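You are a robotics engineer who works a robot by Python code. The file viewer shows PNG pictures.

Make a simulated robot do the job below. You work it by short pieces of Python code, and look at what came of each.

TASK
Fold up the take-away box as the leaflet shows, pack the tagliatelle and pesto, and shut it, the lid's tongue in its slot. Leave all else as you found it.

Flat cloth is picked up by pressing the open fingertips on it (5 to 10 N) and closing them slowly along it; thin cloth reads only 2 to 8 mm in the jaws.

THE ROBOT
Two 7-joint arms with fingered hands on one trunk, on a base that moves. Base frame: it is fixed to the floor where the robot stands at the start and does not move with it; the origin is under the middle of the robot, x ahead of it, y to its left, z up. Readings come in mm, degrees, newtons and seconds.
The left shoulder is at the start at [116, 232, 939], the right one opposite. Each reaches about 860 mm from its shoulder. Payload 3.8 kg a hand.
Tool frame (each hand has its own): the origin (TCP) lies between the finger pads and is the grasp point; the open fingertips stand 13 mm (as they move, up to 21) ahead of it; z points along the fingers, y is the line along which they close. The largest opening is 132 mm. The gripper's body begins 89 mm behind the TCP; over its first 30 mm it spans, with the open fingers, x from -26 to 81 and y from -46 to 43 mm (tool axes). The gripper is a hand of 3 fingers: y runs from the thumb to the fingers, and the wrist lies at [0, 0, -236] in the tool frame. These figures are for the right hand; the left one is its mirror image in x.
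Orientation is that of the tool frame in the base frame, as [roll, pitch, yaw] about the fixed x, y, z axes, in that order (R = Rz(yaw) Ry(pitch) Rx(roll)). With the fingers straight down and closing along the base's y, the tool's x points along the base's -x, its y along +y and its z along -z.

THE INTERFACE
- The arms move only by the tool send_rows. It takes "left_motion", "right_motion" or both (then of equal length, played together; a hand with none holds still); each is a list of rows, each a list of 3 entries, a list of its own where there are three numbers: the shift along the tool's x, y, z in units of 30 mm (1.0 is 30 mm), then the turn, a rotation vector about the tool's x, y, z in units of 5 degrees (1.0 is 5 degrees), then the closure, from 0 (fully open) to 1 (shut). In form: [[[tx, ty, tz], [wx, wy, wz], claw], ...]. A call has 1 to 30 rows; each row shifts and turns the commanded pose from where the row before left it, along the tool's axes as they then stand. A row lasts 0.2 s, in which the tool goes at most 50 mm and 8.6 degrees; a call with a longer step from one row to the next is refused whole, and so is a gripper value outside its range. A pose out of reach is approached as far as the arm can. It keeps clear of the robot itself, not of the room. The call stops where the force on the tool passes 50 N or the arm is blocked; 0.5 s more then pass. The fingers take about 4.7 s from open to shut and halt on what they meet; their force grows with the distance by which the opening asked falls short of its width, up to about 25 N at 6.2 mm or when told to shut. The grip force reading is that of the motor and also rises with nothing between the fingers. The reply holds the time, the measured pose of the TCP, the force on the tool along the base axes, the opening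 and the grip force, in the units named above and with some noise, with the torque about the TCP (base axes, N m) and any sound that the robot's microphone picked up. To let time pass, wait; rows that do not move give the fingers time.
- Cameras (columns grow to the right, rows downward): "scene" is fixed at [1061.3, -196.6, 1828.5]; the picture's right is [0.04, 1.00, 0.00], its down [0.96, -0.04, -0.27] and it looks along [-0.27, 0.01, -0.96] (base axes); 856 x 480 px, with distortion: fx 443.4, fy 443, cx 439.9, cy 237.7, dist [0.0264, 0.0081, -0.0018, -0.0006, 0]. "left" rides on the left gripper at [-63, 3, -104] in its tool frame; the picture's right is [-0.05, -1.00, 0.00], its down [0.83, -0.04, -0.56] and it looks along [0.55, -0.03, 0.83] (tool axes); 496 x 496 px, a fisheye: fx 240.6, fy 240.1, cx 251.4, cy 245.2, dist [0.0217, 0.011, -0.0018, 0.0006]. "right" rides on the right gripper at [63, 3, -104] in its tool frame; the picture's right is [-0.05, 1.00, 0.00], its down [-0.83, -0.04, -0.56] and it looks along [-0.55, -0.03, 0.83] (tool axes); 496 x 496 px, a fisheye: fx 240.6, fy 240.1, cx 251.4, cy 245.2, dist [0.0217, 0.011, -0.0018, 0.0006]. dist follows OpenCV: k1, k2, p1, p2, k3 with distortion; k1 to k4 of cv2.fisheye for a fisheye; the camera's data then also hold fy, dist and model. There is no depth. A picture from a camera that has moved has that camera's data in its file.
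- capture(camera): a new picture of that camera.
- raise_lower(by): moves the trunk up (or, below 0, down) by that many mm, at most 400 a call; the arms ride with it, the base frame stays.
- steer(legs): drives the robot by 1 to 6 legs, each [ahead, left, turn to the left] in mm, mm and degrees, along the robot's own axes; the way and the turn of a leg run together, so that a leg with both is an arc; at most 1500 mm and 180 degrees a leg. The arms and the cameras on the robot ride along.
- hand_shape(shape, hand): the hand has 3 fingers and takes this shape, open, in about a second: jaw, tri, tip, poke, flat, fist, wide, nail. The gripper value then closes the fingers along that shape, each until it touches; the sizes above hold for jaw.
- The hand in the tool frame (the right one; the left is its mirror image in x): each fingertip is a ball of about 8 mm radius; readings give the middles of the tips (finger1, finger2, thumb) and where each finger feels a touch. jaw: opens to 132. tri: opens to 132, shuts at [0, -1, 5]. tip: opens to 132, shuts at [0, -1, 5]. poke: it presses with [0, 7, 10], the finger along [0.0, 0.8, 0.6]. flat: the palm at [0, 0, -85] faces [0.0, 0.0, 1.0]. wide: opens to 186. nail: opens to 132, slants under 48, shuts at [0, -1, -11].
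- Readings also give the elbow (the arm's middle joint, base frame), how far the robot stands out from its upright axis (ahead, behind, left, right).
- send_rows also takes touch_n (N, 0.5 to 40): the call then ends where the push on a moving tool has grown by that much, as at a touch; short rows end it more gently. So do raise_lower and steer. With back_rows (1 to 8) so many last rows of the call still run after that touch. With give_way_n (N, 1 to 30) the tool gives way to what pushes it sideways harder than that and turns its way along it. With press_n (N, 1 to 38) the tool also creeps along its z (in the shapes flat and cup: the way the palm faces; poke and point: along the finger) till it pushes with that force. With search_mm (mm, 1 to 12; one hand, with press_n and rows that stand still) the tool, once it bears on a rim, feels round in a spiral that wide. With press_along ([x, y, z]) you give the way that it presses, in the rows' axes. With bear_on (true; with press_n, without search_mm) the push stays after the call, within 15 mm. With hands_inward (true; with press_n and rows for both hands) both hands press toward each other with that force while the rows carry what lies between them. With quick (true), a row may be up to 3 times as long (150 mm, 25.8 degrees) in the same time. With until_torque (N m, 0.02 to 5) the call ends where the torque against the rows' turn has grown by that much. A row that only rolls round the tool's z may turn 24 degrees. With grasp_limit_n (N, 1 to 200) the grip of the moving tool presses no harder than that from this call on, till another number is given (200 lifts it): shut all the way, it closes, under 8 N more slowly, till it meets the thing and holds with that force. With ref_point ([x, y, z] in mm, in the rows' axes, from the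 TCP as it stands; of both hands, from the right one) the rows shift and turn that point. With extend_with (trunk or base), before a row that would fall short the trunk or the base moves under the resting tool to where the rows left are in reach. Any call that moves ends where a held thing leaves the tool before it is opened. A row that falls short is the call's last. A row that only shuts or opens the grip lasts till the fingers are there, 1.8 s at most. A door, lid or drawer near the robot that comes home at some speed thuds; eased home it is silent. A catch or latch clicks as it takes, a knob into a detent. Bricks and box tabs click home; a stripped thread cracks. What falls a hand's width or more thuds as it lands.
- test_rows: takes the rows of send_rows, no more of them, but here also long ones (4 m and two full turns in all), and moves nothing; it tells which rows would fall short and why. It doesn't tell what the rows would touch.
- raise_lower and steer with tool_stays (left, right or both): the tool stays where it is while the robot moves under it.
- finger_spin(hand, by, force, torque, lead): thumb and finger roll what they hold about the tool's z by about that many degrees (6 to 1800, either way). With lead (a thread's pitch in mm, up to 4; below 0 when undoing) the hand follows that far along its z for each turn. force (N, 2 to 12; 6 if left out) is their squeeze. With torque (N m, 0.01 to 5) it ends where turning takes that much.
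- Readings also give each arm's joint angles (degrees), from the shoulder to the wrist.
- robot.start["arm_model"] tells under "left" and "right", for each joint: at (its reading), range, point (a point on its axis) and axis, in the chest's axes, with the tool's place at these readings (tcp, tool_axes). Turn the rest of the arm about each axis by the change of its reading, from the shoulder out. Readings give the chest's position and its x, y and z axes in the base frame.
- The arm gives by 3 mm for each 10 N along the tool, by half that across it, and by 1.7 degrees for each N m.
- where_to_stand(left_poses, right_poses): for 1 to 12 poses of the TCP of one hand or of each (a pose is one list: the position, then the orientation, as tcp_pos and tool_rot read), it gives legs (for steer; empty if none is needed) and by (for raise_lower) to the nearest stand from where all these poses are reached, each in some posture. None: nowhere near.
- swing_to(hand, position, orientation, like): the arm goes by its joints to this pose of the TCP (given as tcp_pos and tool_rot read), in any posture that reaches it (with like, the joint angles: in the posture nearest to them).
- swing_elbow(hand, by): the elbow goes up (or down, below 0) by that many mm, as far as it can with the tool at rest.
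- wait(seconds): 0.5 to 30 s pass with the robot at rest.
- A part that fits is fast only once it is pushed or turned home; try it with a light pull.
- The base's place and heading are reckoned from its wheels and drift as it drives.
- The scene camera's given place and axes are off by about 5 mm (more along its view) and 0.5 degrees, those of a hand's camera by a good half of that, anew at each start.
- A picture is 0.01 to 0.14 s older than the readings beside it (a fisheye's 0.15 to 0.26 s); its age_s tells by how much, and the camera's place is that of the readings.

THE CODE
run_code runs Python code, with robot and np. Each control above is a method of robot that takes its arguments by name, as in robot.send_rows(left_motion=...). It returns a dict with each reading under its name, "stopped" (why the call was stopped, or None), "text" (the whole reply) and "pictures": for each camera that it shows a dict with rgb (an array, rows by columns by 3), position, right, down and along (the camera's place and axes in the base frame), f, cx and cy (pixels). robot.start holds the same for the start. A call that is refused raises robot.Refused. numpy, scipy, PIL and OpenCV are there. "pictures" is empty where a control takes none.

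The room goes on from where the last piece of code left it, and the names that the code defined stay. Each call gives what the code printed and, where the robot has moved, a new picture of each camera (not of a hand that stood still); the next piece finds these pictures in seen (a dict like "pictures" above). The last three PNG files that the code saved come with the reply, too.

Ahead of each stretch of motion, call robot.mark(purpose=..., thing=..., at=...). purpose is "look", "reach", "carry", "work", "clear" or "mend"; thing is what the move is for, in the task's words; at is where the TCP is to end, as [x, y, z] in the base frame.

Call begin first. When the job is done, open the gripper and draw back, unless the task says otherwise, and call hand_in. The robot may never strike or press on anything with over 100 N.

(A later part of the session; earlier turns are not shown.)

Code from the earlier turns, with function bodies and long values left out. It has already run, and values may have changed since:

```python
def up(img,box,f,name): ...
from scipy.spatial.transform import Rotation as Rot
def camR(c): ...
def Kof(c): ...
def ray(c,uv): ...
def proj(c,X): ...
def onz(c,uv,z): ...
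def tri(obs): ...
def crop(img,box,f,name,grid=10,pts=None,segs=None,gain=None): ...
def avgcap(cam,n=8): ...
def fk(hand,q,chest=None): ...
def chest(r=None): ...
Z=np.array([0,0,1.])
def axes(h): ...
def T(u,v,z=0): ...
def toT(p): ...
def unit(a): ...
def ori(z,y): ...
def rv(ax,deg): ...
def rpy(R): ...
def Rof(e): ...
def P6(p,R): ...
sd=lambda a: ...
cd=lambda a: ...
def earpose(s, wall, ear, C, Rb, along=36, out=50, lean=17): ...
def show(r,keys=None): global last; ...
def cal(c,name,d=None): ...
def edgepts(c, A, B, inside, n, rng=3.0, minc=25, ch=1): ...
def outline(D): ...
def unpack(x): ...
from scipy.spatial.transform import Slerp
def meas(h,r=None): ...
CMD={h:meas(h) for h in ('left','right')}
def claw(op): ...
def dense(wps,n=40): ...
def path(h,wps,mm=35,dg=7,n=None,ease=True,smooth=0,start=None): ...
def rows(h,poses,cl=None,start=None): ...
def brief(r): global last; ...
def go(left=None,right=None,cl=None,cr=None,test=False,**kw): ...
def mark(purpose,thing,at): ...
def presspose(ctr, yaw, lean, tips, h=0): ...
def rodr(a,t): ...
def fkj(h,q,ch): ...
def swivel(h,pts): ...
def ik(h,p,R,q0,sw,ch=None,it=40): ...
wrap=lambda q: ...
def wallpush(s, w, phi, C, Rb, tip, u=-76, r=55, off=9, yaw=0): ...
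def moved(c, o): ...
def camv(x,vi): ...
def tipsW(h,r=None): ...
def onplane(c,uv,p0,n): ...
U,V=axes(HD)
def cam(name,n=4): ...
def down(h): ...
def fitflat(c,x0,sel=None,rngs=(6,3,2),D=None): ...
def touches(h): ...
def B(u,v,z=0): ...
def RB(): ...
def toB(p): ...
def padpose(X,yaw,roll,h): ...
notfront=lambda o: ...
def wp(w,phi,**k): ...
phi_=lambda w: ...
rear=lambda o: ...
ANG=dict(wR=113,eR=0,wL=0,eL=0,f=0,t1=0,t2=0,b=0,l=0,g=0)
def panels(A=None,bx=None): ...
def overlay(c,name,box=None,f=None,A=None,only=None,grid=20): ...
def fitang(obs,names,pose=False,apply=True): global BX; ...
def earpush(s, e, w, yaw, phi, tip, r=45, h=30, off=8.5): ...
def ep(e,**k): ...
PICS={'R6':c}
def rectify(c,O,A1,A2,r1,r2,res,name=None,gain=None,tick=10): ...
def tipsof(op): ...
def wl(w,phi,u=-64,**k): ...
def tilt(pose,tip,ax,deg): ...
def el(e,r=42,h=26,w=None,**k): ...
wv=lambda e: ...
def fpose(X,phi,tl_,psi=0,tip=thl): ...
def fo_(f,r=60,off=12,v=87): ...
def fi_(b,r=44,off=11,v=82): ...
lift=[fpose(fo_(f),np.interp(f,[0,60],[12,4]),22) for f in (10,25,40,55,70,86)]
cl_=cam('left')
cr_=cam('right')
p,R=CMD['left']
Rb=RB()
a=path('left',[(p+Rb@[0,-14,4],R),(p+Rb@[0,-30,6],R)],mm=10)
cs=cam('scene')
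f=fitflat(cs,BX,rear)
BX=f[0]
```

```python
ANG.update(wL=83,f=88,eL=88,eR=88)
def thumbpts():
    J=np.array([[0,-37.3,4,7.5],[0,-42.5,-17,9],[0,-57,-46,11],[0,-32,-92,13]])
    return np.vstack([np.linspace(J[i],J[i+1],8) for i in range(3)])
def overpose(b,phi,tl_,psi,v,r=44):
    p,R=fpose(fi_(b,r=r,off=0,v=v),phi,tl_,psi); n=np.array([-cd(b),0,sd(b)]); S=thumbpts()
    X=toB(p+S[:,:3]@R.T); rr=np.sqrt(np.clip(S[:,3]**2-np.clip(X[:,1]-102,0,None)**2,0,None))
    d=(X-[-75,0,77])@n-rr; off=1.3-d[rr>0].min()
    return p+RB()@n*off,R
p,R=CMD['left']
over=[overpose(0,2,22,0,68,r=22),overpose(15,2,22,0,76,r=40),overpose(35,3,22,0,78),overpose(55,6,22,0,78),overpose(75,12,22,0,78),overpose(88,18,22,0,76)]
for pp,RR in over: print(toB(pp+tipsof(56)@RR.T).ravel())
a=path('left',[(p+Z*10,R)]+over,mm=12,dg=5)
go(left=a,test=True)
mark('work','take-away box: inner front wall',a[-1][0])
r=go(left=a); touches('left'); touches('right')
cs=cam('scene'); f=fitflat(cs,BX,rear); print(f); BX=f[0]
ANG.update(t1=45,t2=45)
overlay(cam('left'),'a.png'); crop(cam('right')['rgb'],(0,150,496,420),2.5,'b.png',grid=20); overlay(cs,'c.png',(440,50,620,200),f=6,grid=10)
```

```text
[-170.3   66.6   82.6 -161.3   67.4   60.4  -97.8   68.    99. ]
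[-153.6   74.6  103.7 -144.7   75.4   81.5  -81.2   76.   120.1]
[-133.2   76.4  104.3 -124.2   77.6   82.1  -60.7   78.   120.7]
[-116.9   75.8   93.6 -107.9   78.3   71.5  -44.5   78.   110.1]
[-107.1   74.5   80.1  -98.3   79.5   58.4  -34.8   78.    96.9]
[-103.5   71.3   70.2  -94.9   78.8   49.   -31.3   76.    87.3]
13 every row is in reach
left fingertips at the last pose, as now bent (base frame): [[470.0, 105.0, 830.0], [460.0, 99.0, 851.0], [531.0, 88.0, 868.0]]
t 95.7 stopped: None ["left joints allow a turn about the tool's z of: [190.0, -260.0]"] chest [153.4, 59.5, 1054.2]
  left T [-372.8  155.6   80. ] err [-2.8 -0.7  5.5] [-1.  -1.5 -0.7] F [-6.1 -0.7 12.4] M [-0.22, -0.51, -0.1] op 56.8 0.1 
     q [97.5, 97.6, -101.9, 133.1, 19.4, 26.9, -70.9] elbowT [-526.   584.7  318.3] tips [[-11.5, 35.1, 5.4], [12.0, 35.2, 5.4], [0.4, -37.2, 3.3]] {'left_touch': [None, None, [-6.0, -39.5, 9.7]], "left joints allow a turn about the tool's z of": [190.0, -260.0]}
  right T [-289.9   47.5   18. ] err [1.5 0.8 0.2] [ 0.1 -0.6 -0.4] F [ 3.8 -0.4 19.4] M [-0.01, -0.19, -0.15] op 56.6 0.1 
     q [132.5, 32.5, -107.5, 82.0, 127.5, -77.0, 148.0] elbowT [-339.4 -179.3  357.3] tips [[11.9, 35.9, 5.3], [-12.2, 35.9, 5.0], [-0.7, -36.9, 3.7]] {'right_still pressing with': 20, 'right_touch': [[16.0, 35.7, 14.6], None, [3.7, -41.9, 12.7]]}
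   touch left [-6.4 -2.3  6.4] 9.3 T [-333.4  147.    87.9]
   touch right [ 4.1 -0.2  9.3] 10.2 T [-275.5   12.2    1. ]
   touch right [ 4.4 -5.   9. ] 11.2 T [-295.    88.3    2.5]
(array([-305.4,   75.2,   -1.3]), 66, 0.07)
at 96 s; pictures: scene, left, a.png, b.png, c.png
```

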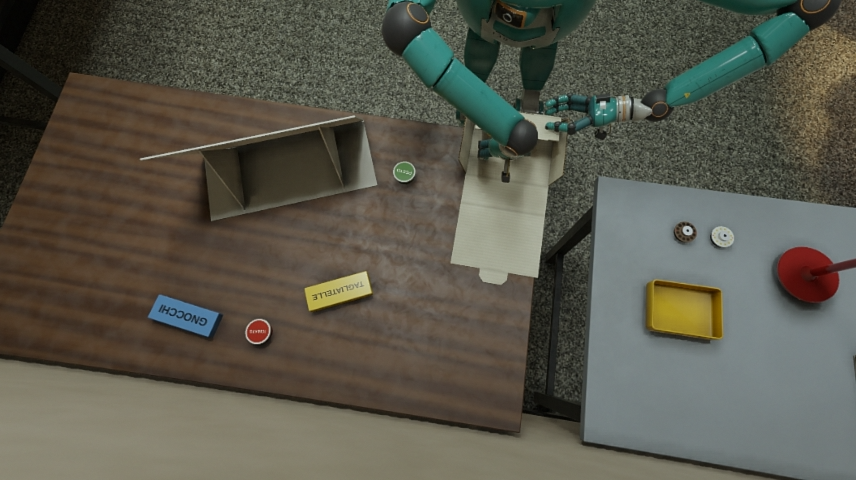

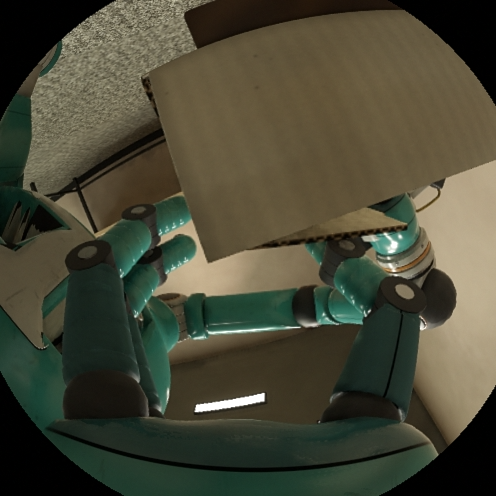

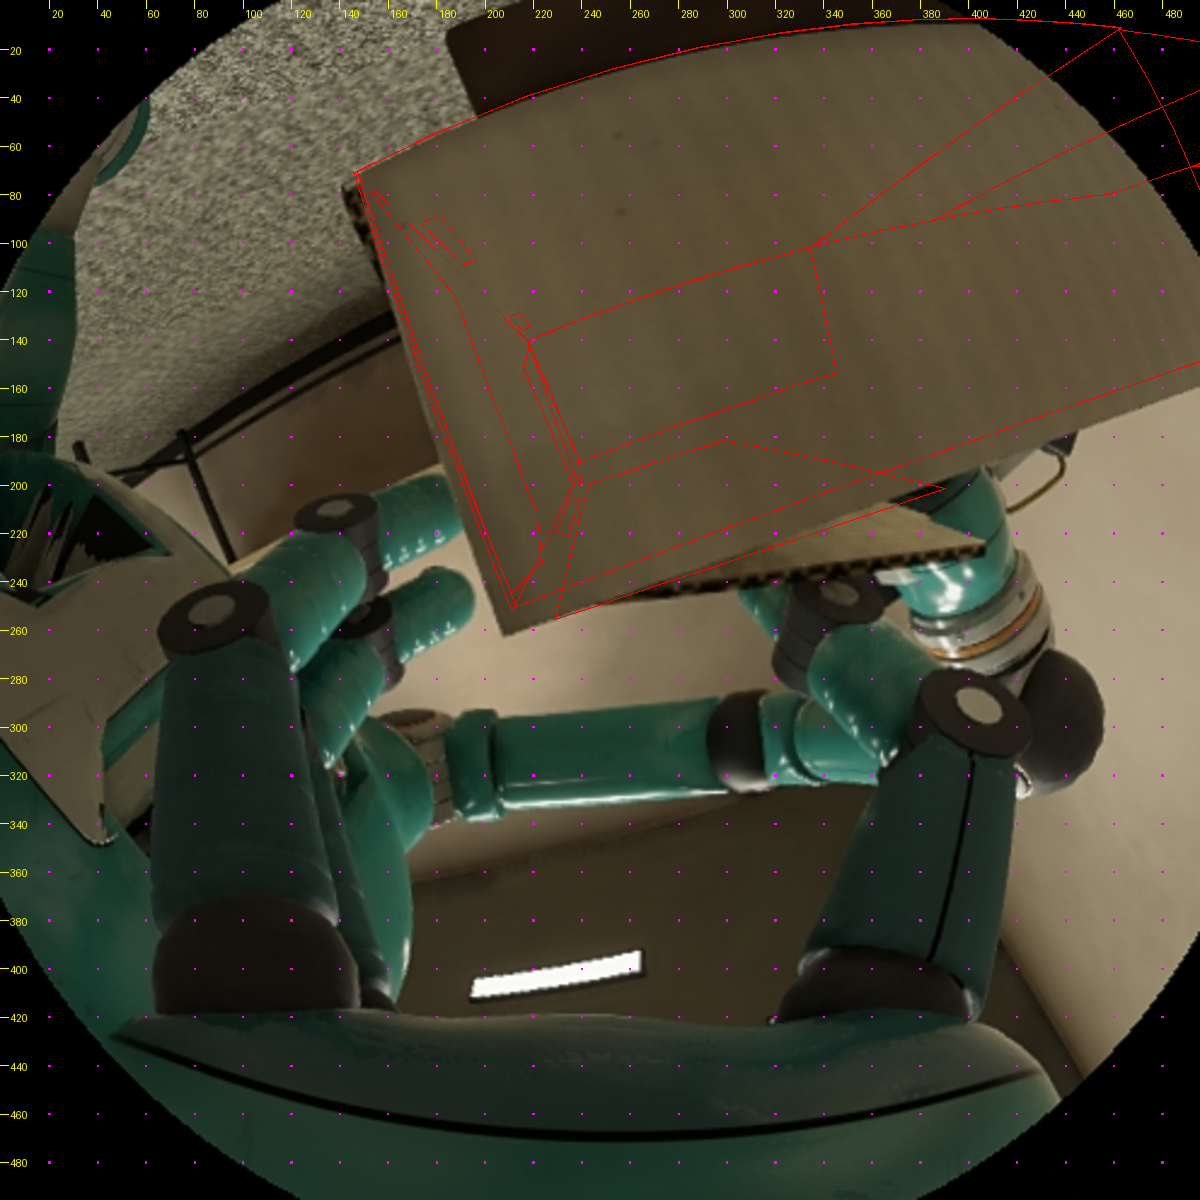

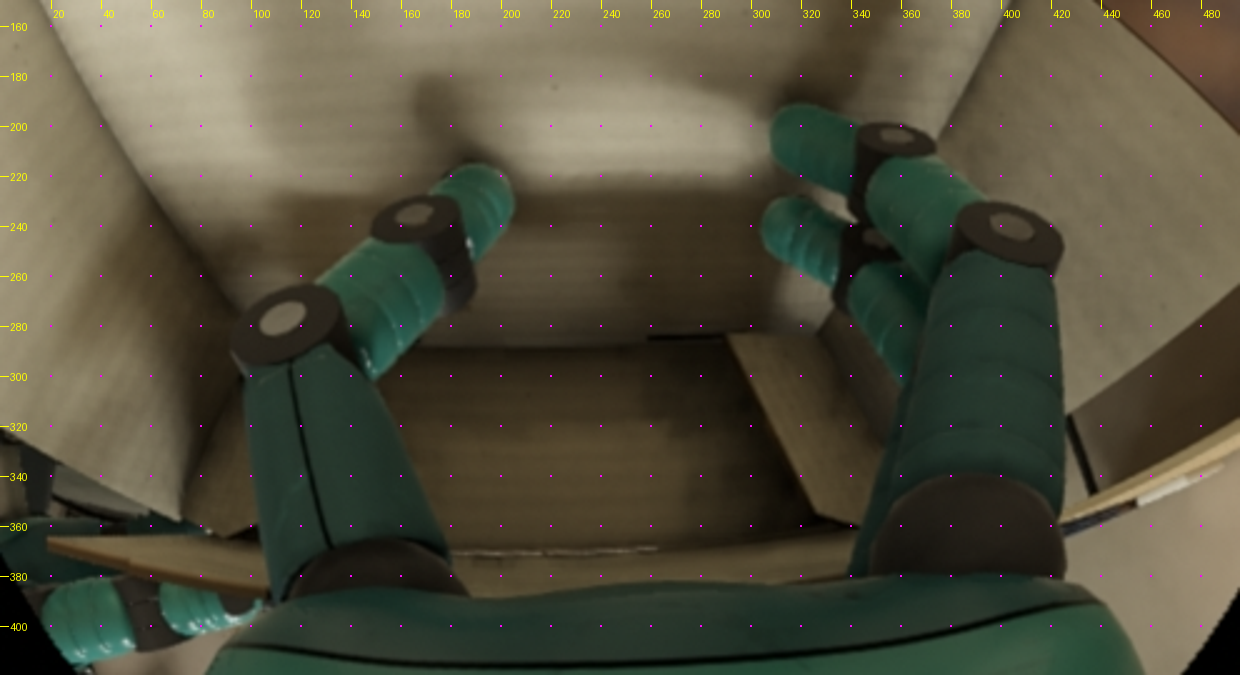

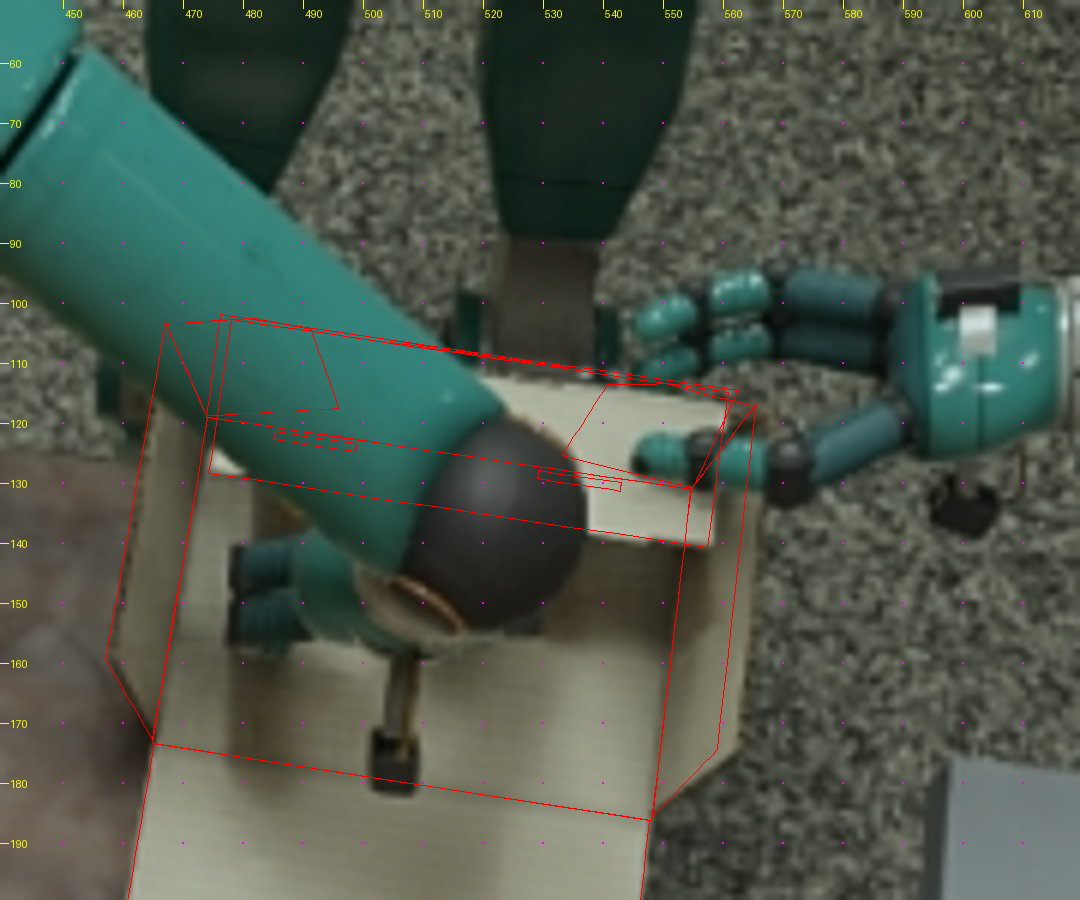

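```python
cr_=cam('right'); fitang([(cr_,'eR',4,(290,283)),(cr_,'eR',3,(326,355)),(cs,'wR',2,(458,159))],['wR','eR'])
p,R=CMD['left']
mark('work','take-away box: inner front wall',p+Z*4)
r=go(left=[(p+Z*2-U*1,R),(p+Z*4-U*2,R)]); touches('left')
p,R=meas('right'); CMD['right']=(p-Z*12,R)
Rh=RB()@rv(Z,-180)@rv([0,1,0],-18)@ori([0,0,-1],[0,1,0])
a=path('right',[(p+Z*10,R),(B(42,-32,70),R),(B(46,-50,104),Rh),(B(44,-100,104),Rh),(B(42,-112,94),Rh)],mm=24,smooth=1)
go(right=a+[(B(36,-107,55),Rh),(B(186,-107,55),Rh)],test=True)
```

```text
{'wR': 74.1, 'eR': 127.4} [] res [ 0.7  1.  -0.4 -0.9  0.2  0.4]
t 96.6 stopped: None ["left joints allow a turn about the tool's z of: [190.0, -260.0]"] chest [153.6, 59.5, 1053.4]
  left T [-373.5  155.2   81.5] err [-1.4 -1.1  3. ] [-0.4 -0.9 -0.6] F [-3.2  0.3  6.6] M [-0.13, -0.33, -0.03] op 56.0 0.1 
     q [98.3, 98.1, -102.2, 133.6, 18.3, 26.3, -69.0] elbowT [-529.4  583.3  318.5] tips [[-11.5, 35.1, 5.4], [12.0, 35.2, 5.4], [0.5, -37.2, 4.4]] {'left_touch': [None, None, [-6.3, -38.6, 9.9]], "left joints allow a turn about the tool's z of": [190.0, -260.0]}
  right T [-289.9   47.8   18. ] err [1.5 1.1 0.2] [-0.2 -0.5 -0.2] F [ 3.5 -0.4 19. ] M [0.18, -0.12, -0.13] op 56.6 0.1 
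     q [132.6, 32.5, -107.5, 82.0, 127.5, -77.1, 148.0] elbowT [-334.4 -175.5  354.9] tips [[11.9, 35.9, 5.3], [-12.2, 35.9, 5.0], [-0.7, -36.9, 3.7]] {'right_still pressing with': 20, 'right_touch': [[16.1, 36.5, 13.5], None, [4.6, -41.0, 12.8]]}
   touch left [-6.8 -1.4  5.5] 8.9 T [-334.7  146.6   88.2]
11 every row is in reach
right fingertips at the last pose, as now bent (base frame): [[703.0, -175.0, 830.0], [681.0, -170.0, 838.0], [708.0, -101.0, 834.0]]
at 97 s; pictures: scene
```

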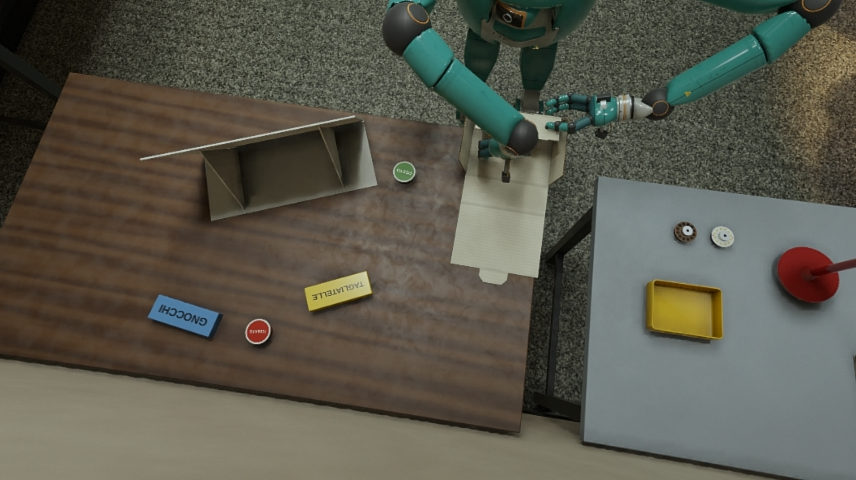

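```python
Rh=RB()@rv(Z,-180)@rv([0,1,0],-3)@ori([0,0,-1],[0,1,0])
Rm=Slerp([0,1],Rot.from_matrix([R,Rh]))
a=path('right',[(p+Z*10+U*2,R),(B(42,-32,70),R),(B(46,-52,108),Rm(.4).as_matrix()),(B(44,-100,110),Rh),(B(42,-114,98),Rh)],mm=24,smooth=1)
mark('reach','take-away box: right side wall',B(42,-107,64))
r=go(right=a); touches('left'); CMD['right']=meas('right')
cs=cam('scene'); f=max([fitflat(cs,BX+[du,0,0],rear) for du in (0,8,16)],key=lambda f:f[1]); print(f); BX=f[0]; print(toB(tipsW('right')))
overlay(cam('right'),'a.png'); overlay(cs,'c.png',(440,50,620,200),f=6,grid=10)
```

```text
t 99.0 stopped: None ["right joints allow a turn about the tool's z of: [40.0, -330.0]"] chest [155.9, 59.1, 1054.1]
  left T [-372.1  156.    81.3] err [-0.1 -0.3  2.8] [-0.3 -0.7 -0.5] F [-0.9 -1.1  8. ] M [-0.11, -0.31, -0.05] op 55.8 0.1 
     q [98.4, 98.0, -102.2, 133.5, 18.3, 26.2, -68.8] elbowT [-534.1  586.   319.7] tips [[-11.5, 35.1, 5.4], [12.0, 35.2, 5.4], [0.5, -37.2, 4.4]] {'left_touch': [None, None, [-6.3, -39.0, 9.8]]}
  right T [-267.4  -41.6  100.4] err [-1.4 -1.8  2.4] [-0.5  0.5  0.2] F [ 0.1  0.  -0.8] M [0.02, 0.02, 0.01] op 55.8 0.1 
     q [144.6, 55.4, -109.9, 104.3, 118.7, -70.4, 157.3] elbowT [-384.1 -290.5  433.2] tips [[11.9, 35.9, 5.3], [-12.2, 35.9, 5.0], [-0.1, -36.8, 5.2]] {"right joints allow a turn about the tool's z of": [40.0, -330.0]}
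   touch left [-6.8 -1.8  5.4] 8.9 T [-332.9  147.4   88.1]
(array([-303.8,   75.3,   -1.6]), 66, 0.08)
[[  51.5 -151.7   94.7]
 [  27.4 -151.8   96.5]
 [  38.9  -79.1   94.9]]
at 99 s; pictures: scene, right, a.png, c.png
```

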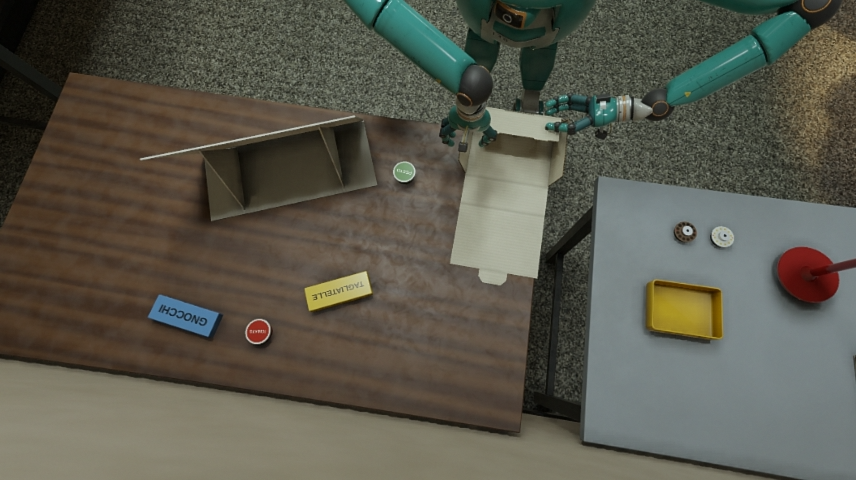

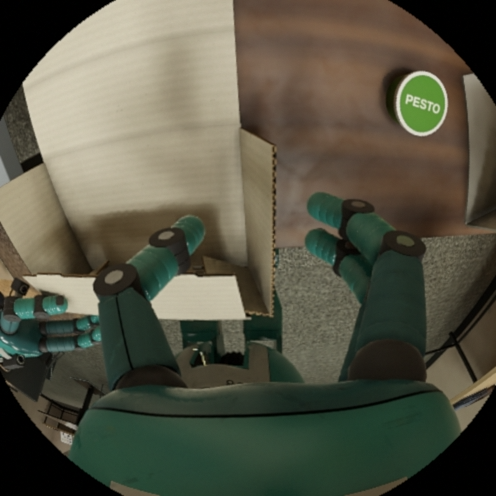

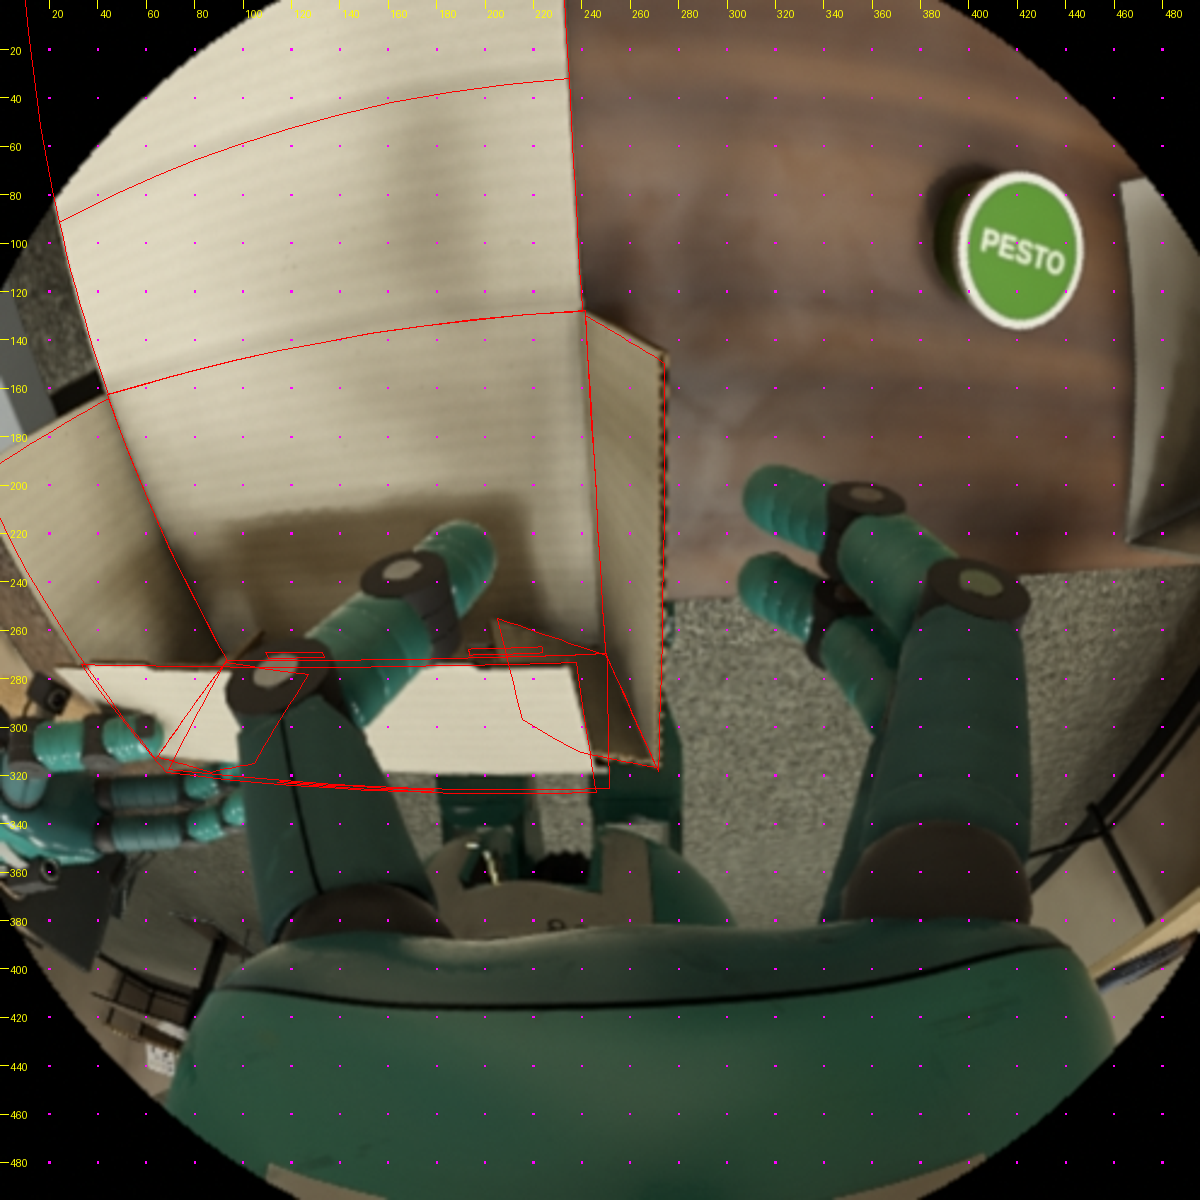

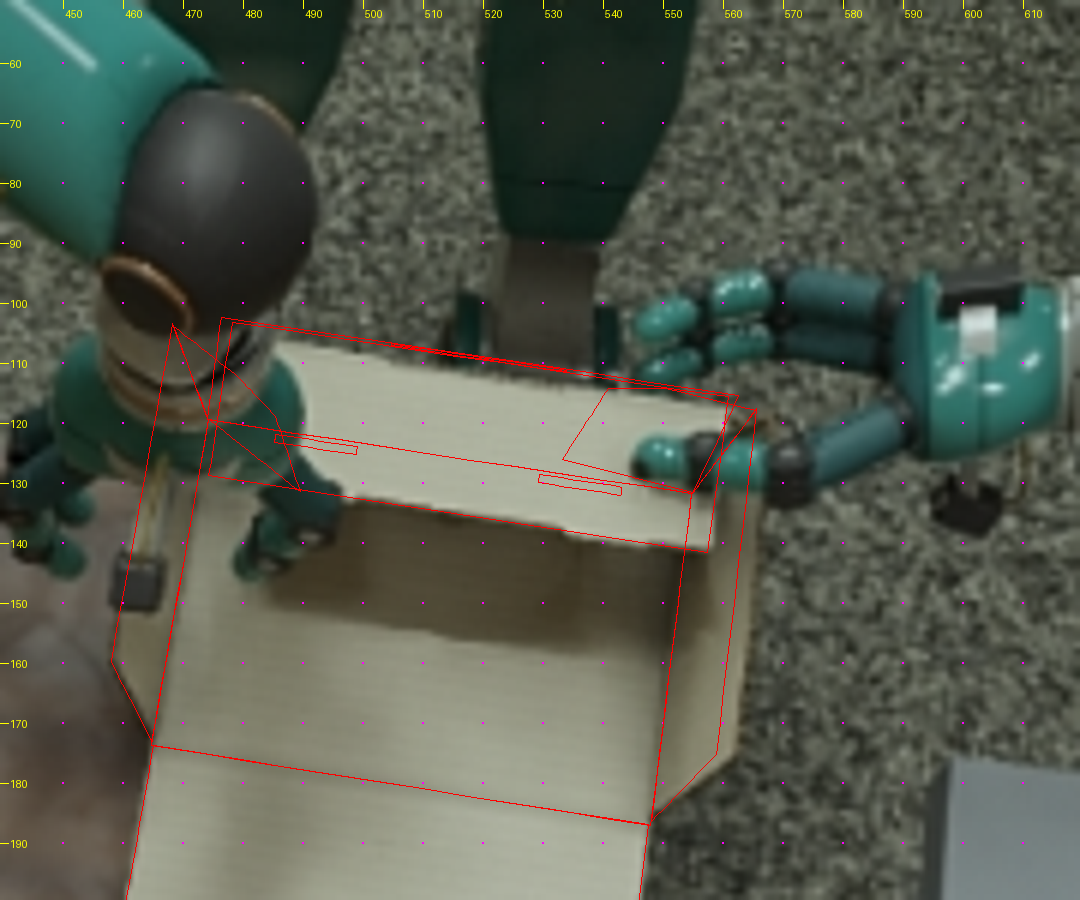

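```python
PICS['R8']=cr_=cam('right',8)
fitang([(cr_,'f',2,(251,319)),(cr_,'in',1,(235,275)),(cr_,'in',2,(22,275))][1:]+[(cr_,'f',1,(251,319))],['f','t2'])
CMD['right']=(meas('right')[0]-Z*1-V*1,Rh)
Rh=RB()@rv(Z,-180)@rv([0,1,0],-3)@ori([0,0,-1],[0,1,0])
a=path('right',[(B(40,-111,80),Rh),(B(38,-108.5,65),Rh)],n=6)
a=a+[a[-1]]*5
mark('work','take-away box: right side wall',a[-1][0])
r=go(right=a,cr=[claw(56)]*2+[claw(o) for o in np.linspace(50,5,9)]); touches('right'); touches('left')
cs=cam('scene'); f=fitflat(cs,BX,rear); print(f); BX=f[0]; print(toB(tipsW('right')))
overlay(cam('right'),'a.png',A=dict(wR=89,eR=90))
```

```text
{'f': 95.6, 't2': 27.7} [] res [ 1.2 -0.1 -0.2  0.1 -0.1  0. ]
t 103.2 stopped: stopped in row 11 (right hand): the held thing left the tool; the commanded pose is now the measured one ["right joints allow a turn about the tool's z of: [30.0, -340.0]", 'stopped in row 11 (right hand): the held thing left the tool; the commanded pose is now the measured one'] chest [156.1, 59.2, 1054.0]
  left T [-372.5  157.    84.6] err [-0.5  0.7  6.1] [-0.6 -1.2 -0.3] F [-2.6  1.8  3.3] M [-0.09, -0.11, 0.02] op 54.7 0.1 
     q [98.2, 98.8, -101.9, 133.9, 18.3, 26.6, -69.1] elbowT [-533.1  584.3  317.8] tips [[-11.5, 35.1, 5.4], [12.0, 35.2, 5.4], [-0.4, -35.9, 3.7]] {'left_mean force': [-1.49, 1.84, 6.83], 'left_touch': [None, None, [-5.9, -36.1, 9.2]]}
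  right T [-267.6  -34.    66.1] err [0. 0. 0.] [0. 0. 0.] F [ 0.9 -1.1  0.4] M [-0.03, 0.06, 0.01] op 8.0 18.8 
     q [141.2, 53.1, -110.8, 104.5, 115.6, -66.8, 159.3] elbowT [-372.5 -281.5  419.2] tips [[12.6, 11.3, 3.3], [-12.2, 11.4, 4.2], [0.1, -2.8, 0.0]] {'right_mean force': [0.5, -3.31, -0.04], 'right_touch': [[11.5, 6.5, 3.0], [-11.6, 6.3, 3.0], [0.8, 2.3, 0.6]], "right joints allow a turn about the tool's z of": [30.0, -340.0]}
   touch right [-1.1 -4.8 -0.3] 4.9 T [-256.4  -40.7   62.5]
   touch right [ 0.6 -5.1 -1.2] 5.3 T [-279.4  -40.1   63.9]
   touch right [0.7 5.1 0.6] 5.2 T [-266.9  -36.3   65.5]
   touch left [-5.5 -0.2  5.5] 7.8 T [-336.2  149.2   91.1]
(array([-301.3,   77.8,   -1.3]), 66, 0.09)
[[  48.7 -122.3   62.1]
 [  23.8 -122.5   62.8]
 [  36.3 -108.2   66.1]]
at 103 s; pictures: scene, right, left, a.png
```

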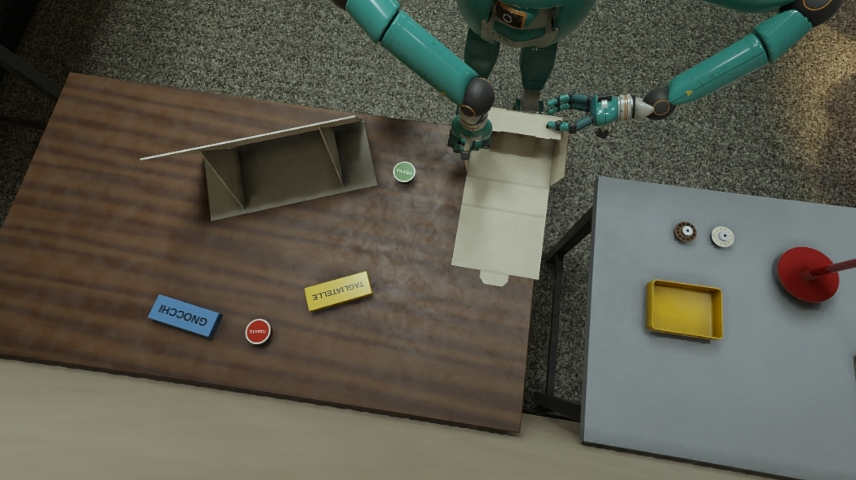

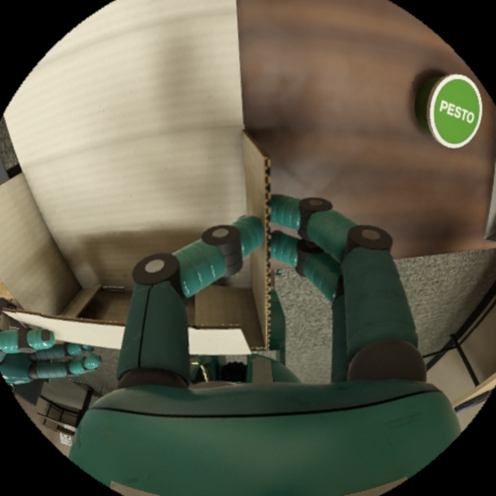

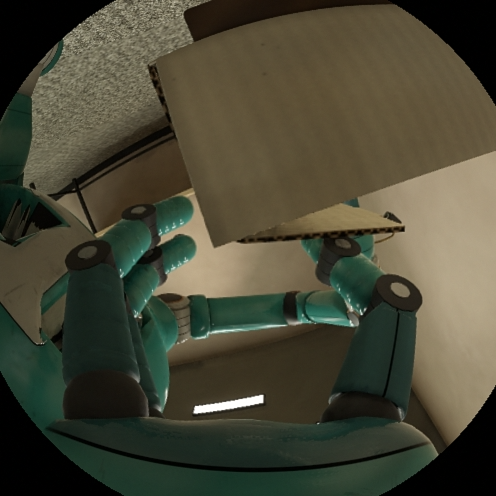

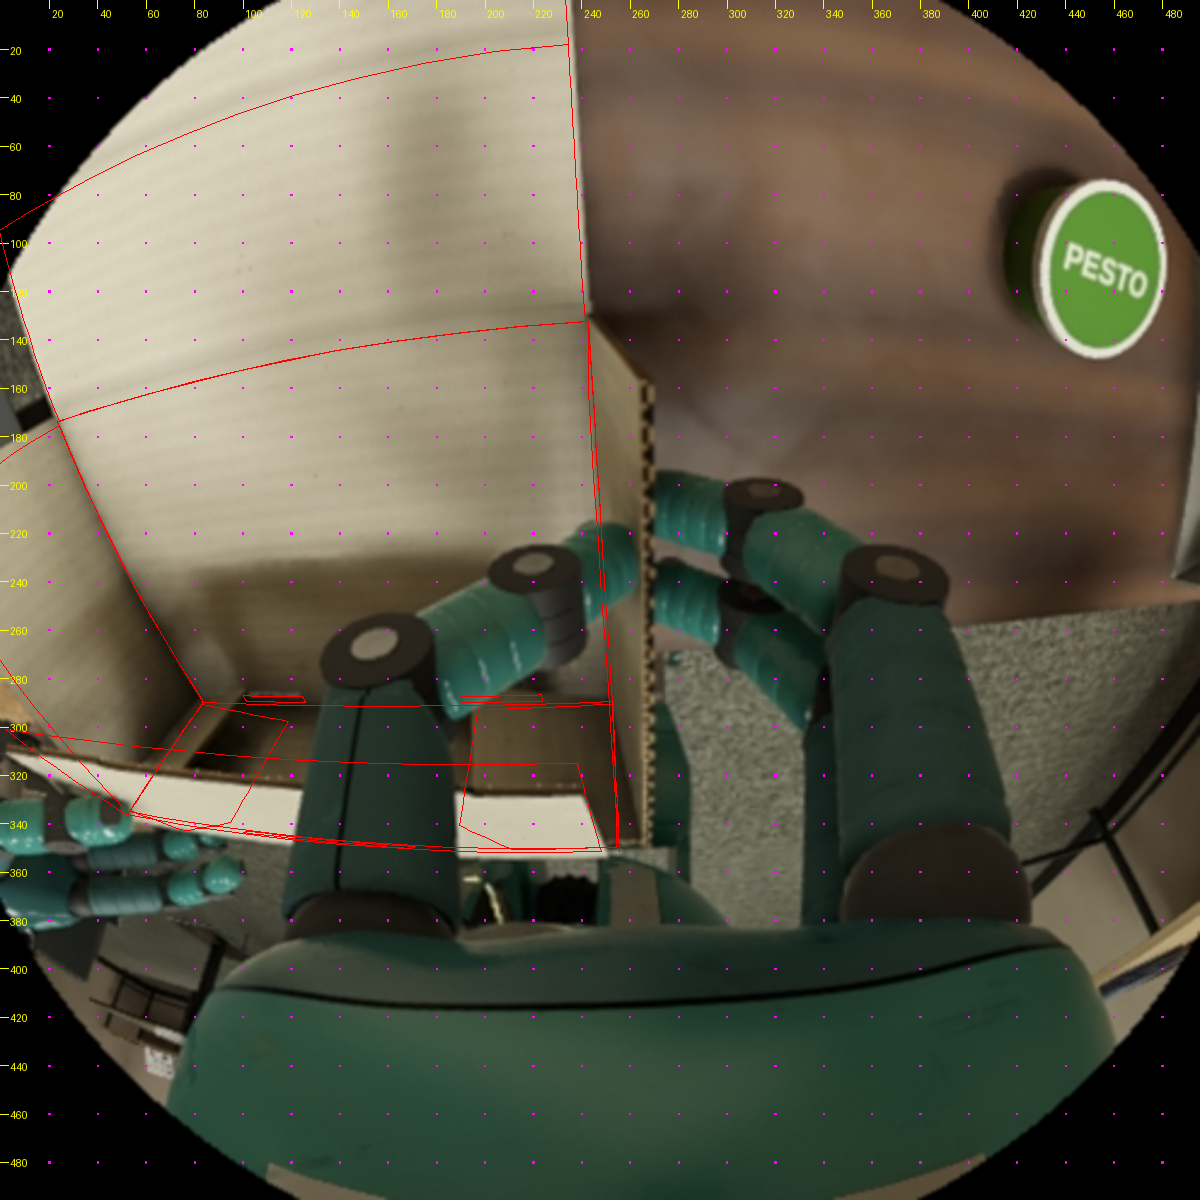

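```python
cr_=cam('right',6); PICS['R9']=cr_
fitang([(cr_,'in',1,(240,328)),(cr_,'in',2,(1,310)),(cr_,'wR',2,(267,159)),(cr_,'wR',3,(267,349)),(cr_,'f',1,(256,352))],['f','t2','wR'])
p,R=CMD['left']; CMD['left']=(p+Z*2.8,rv(V,-.7)@rv(U,-.3)@rv(Z,-.5)@R)
d=U*150-V*6
Lp=path('left',[(CMD['left'][0]+d,CMD['left'][1])],n=9); Rp=path('right',[(CMD['right'][0]+d+V*3,CMD['right'][1])],n=9)
go(Lp,Rp,test=True)
mark('carry','take-away box',Rp[-1][0])
r=go(Lp,Rp,cr=1.0,grasp_limit_n=14); touches('left'); touches('right')
cs=cam('scene'); f=max([fitflat(cs,BX+[du,-5,0],rear) for du in (135,143,150,157)],key=lambda f:f[1]); print(f); BX=f[0]; print(toB(tipsW('right')),toB(tipsW('left')))
overlay(cam('right'),'a.png',(0,120,400,400),A=dict(eR=92)); overlay(cam('left'),'b.png')
```

```text
{'f': 93.2, 't2': 26.0, 'wR': 80.8} [] res [-1.4  0.4  0.6 -0.3  0.3  6.6  0.7  0.8 -1.4 -0.4]
9 every row is in reach
left fingertips at the last pose, as now bent (base frame): [[614.0, 71.0, 839.0], [603.0, 66.0, 860.0], [673.0, 55.0, 877.0]]
right fingertips at the last pose, as now bent (base frame): [[716.0, -152.0, 843.0], [692.0, -147.0, 844.0], [707.0, -136.0, 847.0]]
t 105.8 stopped: None ["left joints allow a turn about the tool's z of: [180.0, -250.0]", "right joints allow a turn about the tool's z of: [40.0, -300.0]"] chest [155.9, 59.2, 1054.3]
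  left T [-221.3  153.4   85.2] err [0.8 3.1 3.9] [-0.2 -0.3 -0.1] F [-0.6  0.4  3.5] M [-0.04, -0.16, -0.01] op 56.5 0.0 
     q [106.7, 81.2, -101.8, 102.7, 14.4, 39.2, -53.5] elbowT [-450.3  536.4  304.3] tips [[-11.5, 35.1, 5.4], [12.0, 35.2, 5.4], [-0.2, -37.4, 3.5]] {'left_touch': [None, None, [-6.0, -39.5, 9.4]], "left joints allow a turn about the tool's z of": [180.0, -250.0]}
  right T [-116.4  -34.5   65.5] err [ 1.1  2.5 -0.6] [-0.1  0.1 -0.1] F [-1.  -0.2 -0.6] M [0.02, -0.01, 0.02] op 8.0 14.0 
     q [131.3, 37.6, -107.0, 58.0, 120.7, -79.5, 131.8] elbowT [-337.7 -205.4  357. ] tips [[12.6, 11.3, 3.3], [-12.2, 11.4, 4.2], [0.4, -4.8, 1.3]] {'right_touch': [[12.3, 4.9, 2.8], [-12.0, 4.8, 3.3], [0.0, 3.0, 2.5]], "right joints allow a turn about the tool's z of": [40.0, -300.0]}
   touch left [-5.8 -2.1  5.9] 8.5 T [-181.8  145.1   92.7]
   touch right [-0.3 -6.4 -0.5] 6.4 T [-104.4  -39.7   62. ]
   touch right [ 0.2 -6.6 -0.9] 6.7 T [-128.7  -39.1   63. ]
   touch right [-0.4  7.8  1.2] 7.9 T [-116.6  -37.5   63. ]
(array([-148.8,   77.7,   -1.5]), 66, 0.11)
[[  47.8 -122.6   61.5]
 [  23.  -122.8   62.2]
 [  35.6 -106.5   64.1]] [[-101.9   72.1   59.9]
 [-110.7   65.    80.5]
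 [ -39.6   70.4   98.6]]
at 106 s; pictures: scene, right, left, a.png, b.png
```

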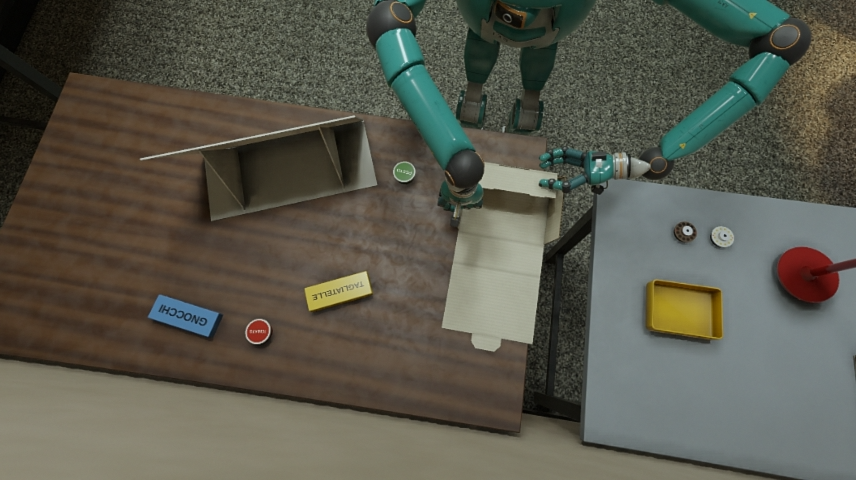

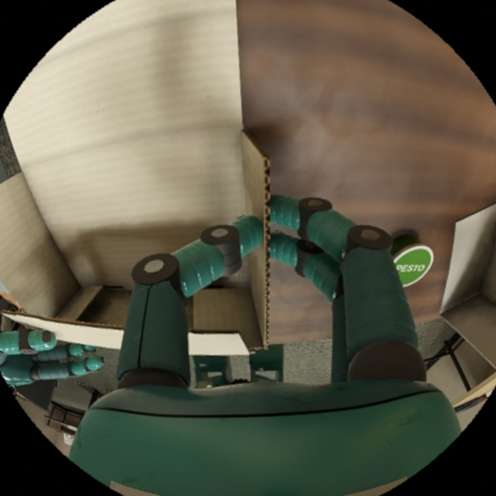

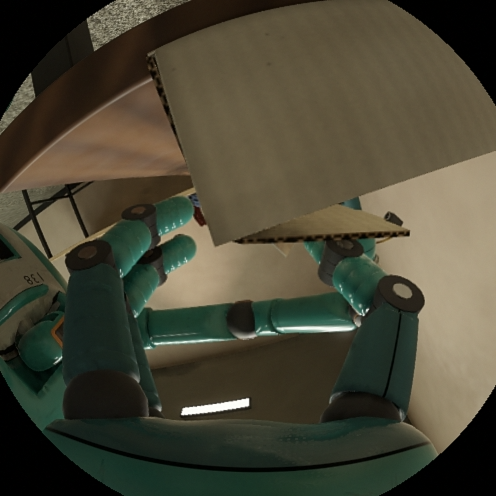

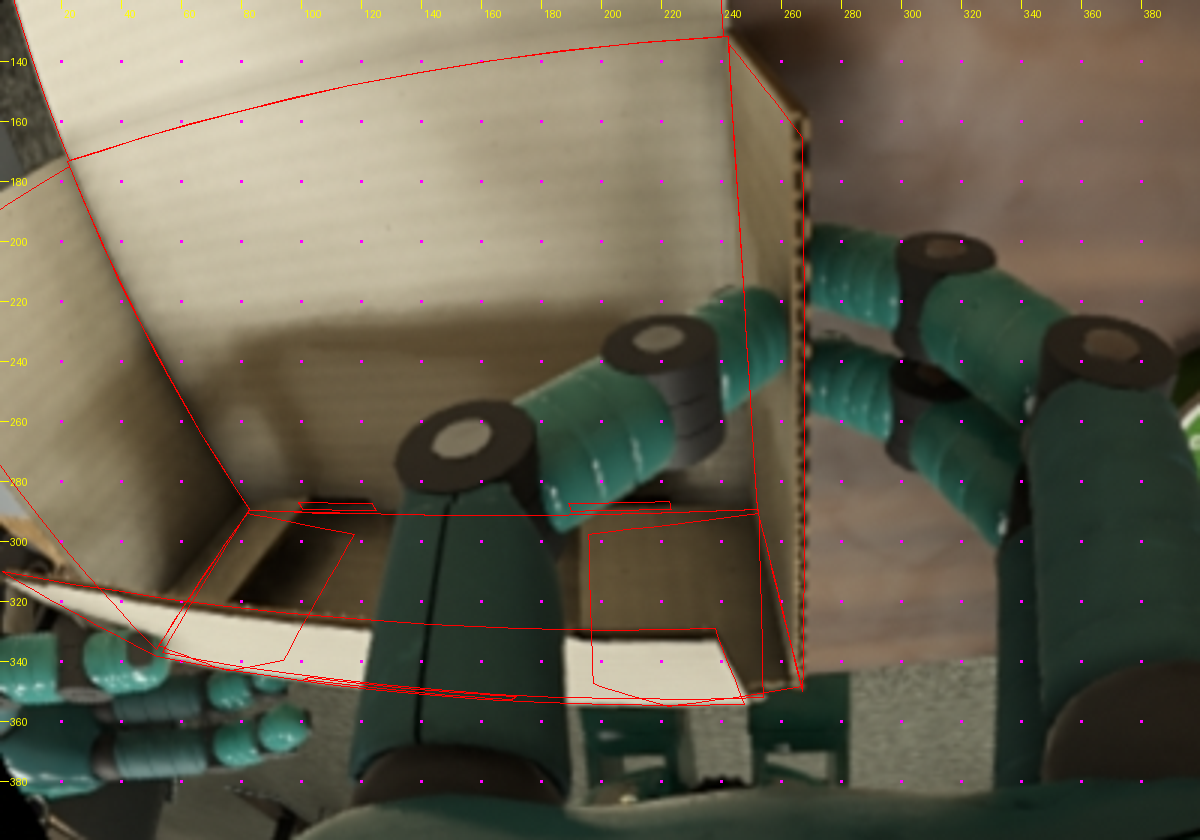

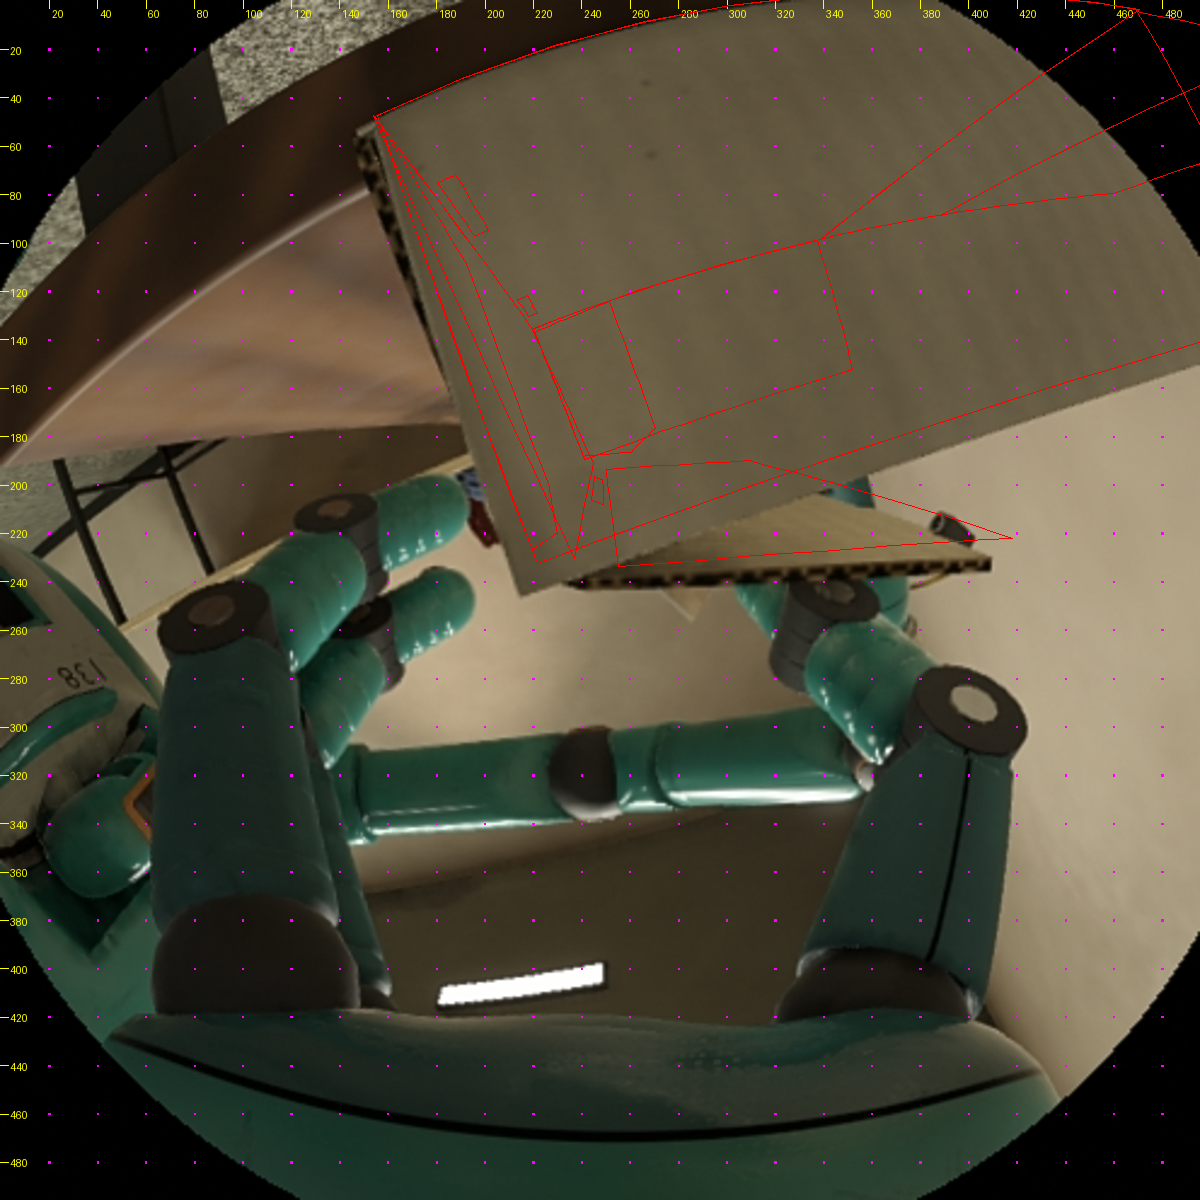

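```python
cr_=cam('right',10); cl_=cam('left',4)
ANG.update(eL=110)
fitang([(cr_,'eL',4,(102,283)),(cl_,'wL',3,(215,245))],['wL','eL'])
crop(cr_['rgb'],(20,240,300,380),4.5,'a.png',gain=(0,170),grid=20); overlay(cr_,'b.png',(20,240,300,380),only=['eL','wL'])
```

```text
{'wL': 75.9, 'eL': 115.8} [] res [ -1.4   1.3   1.  -10.6]
at 106 s; pictures: a.png, b.png
```

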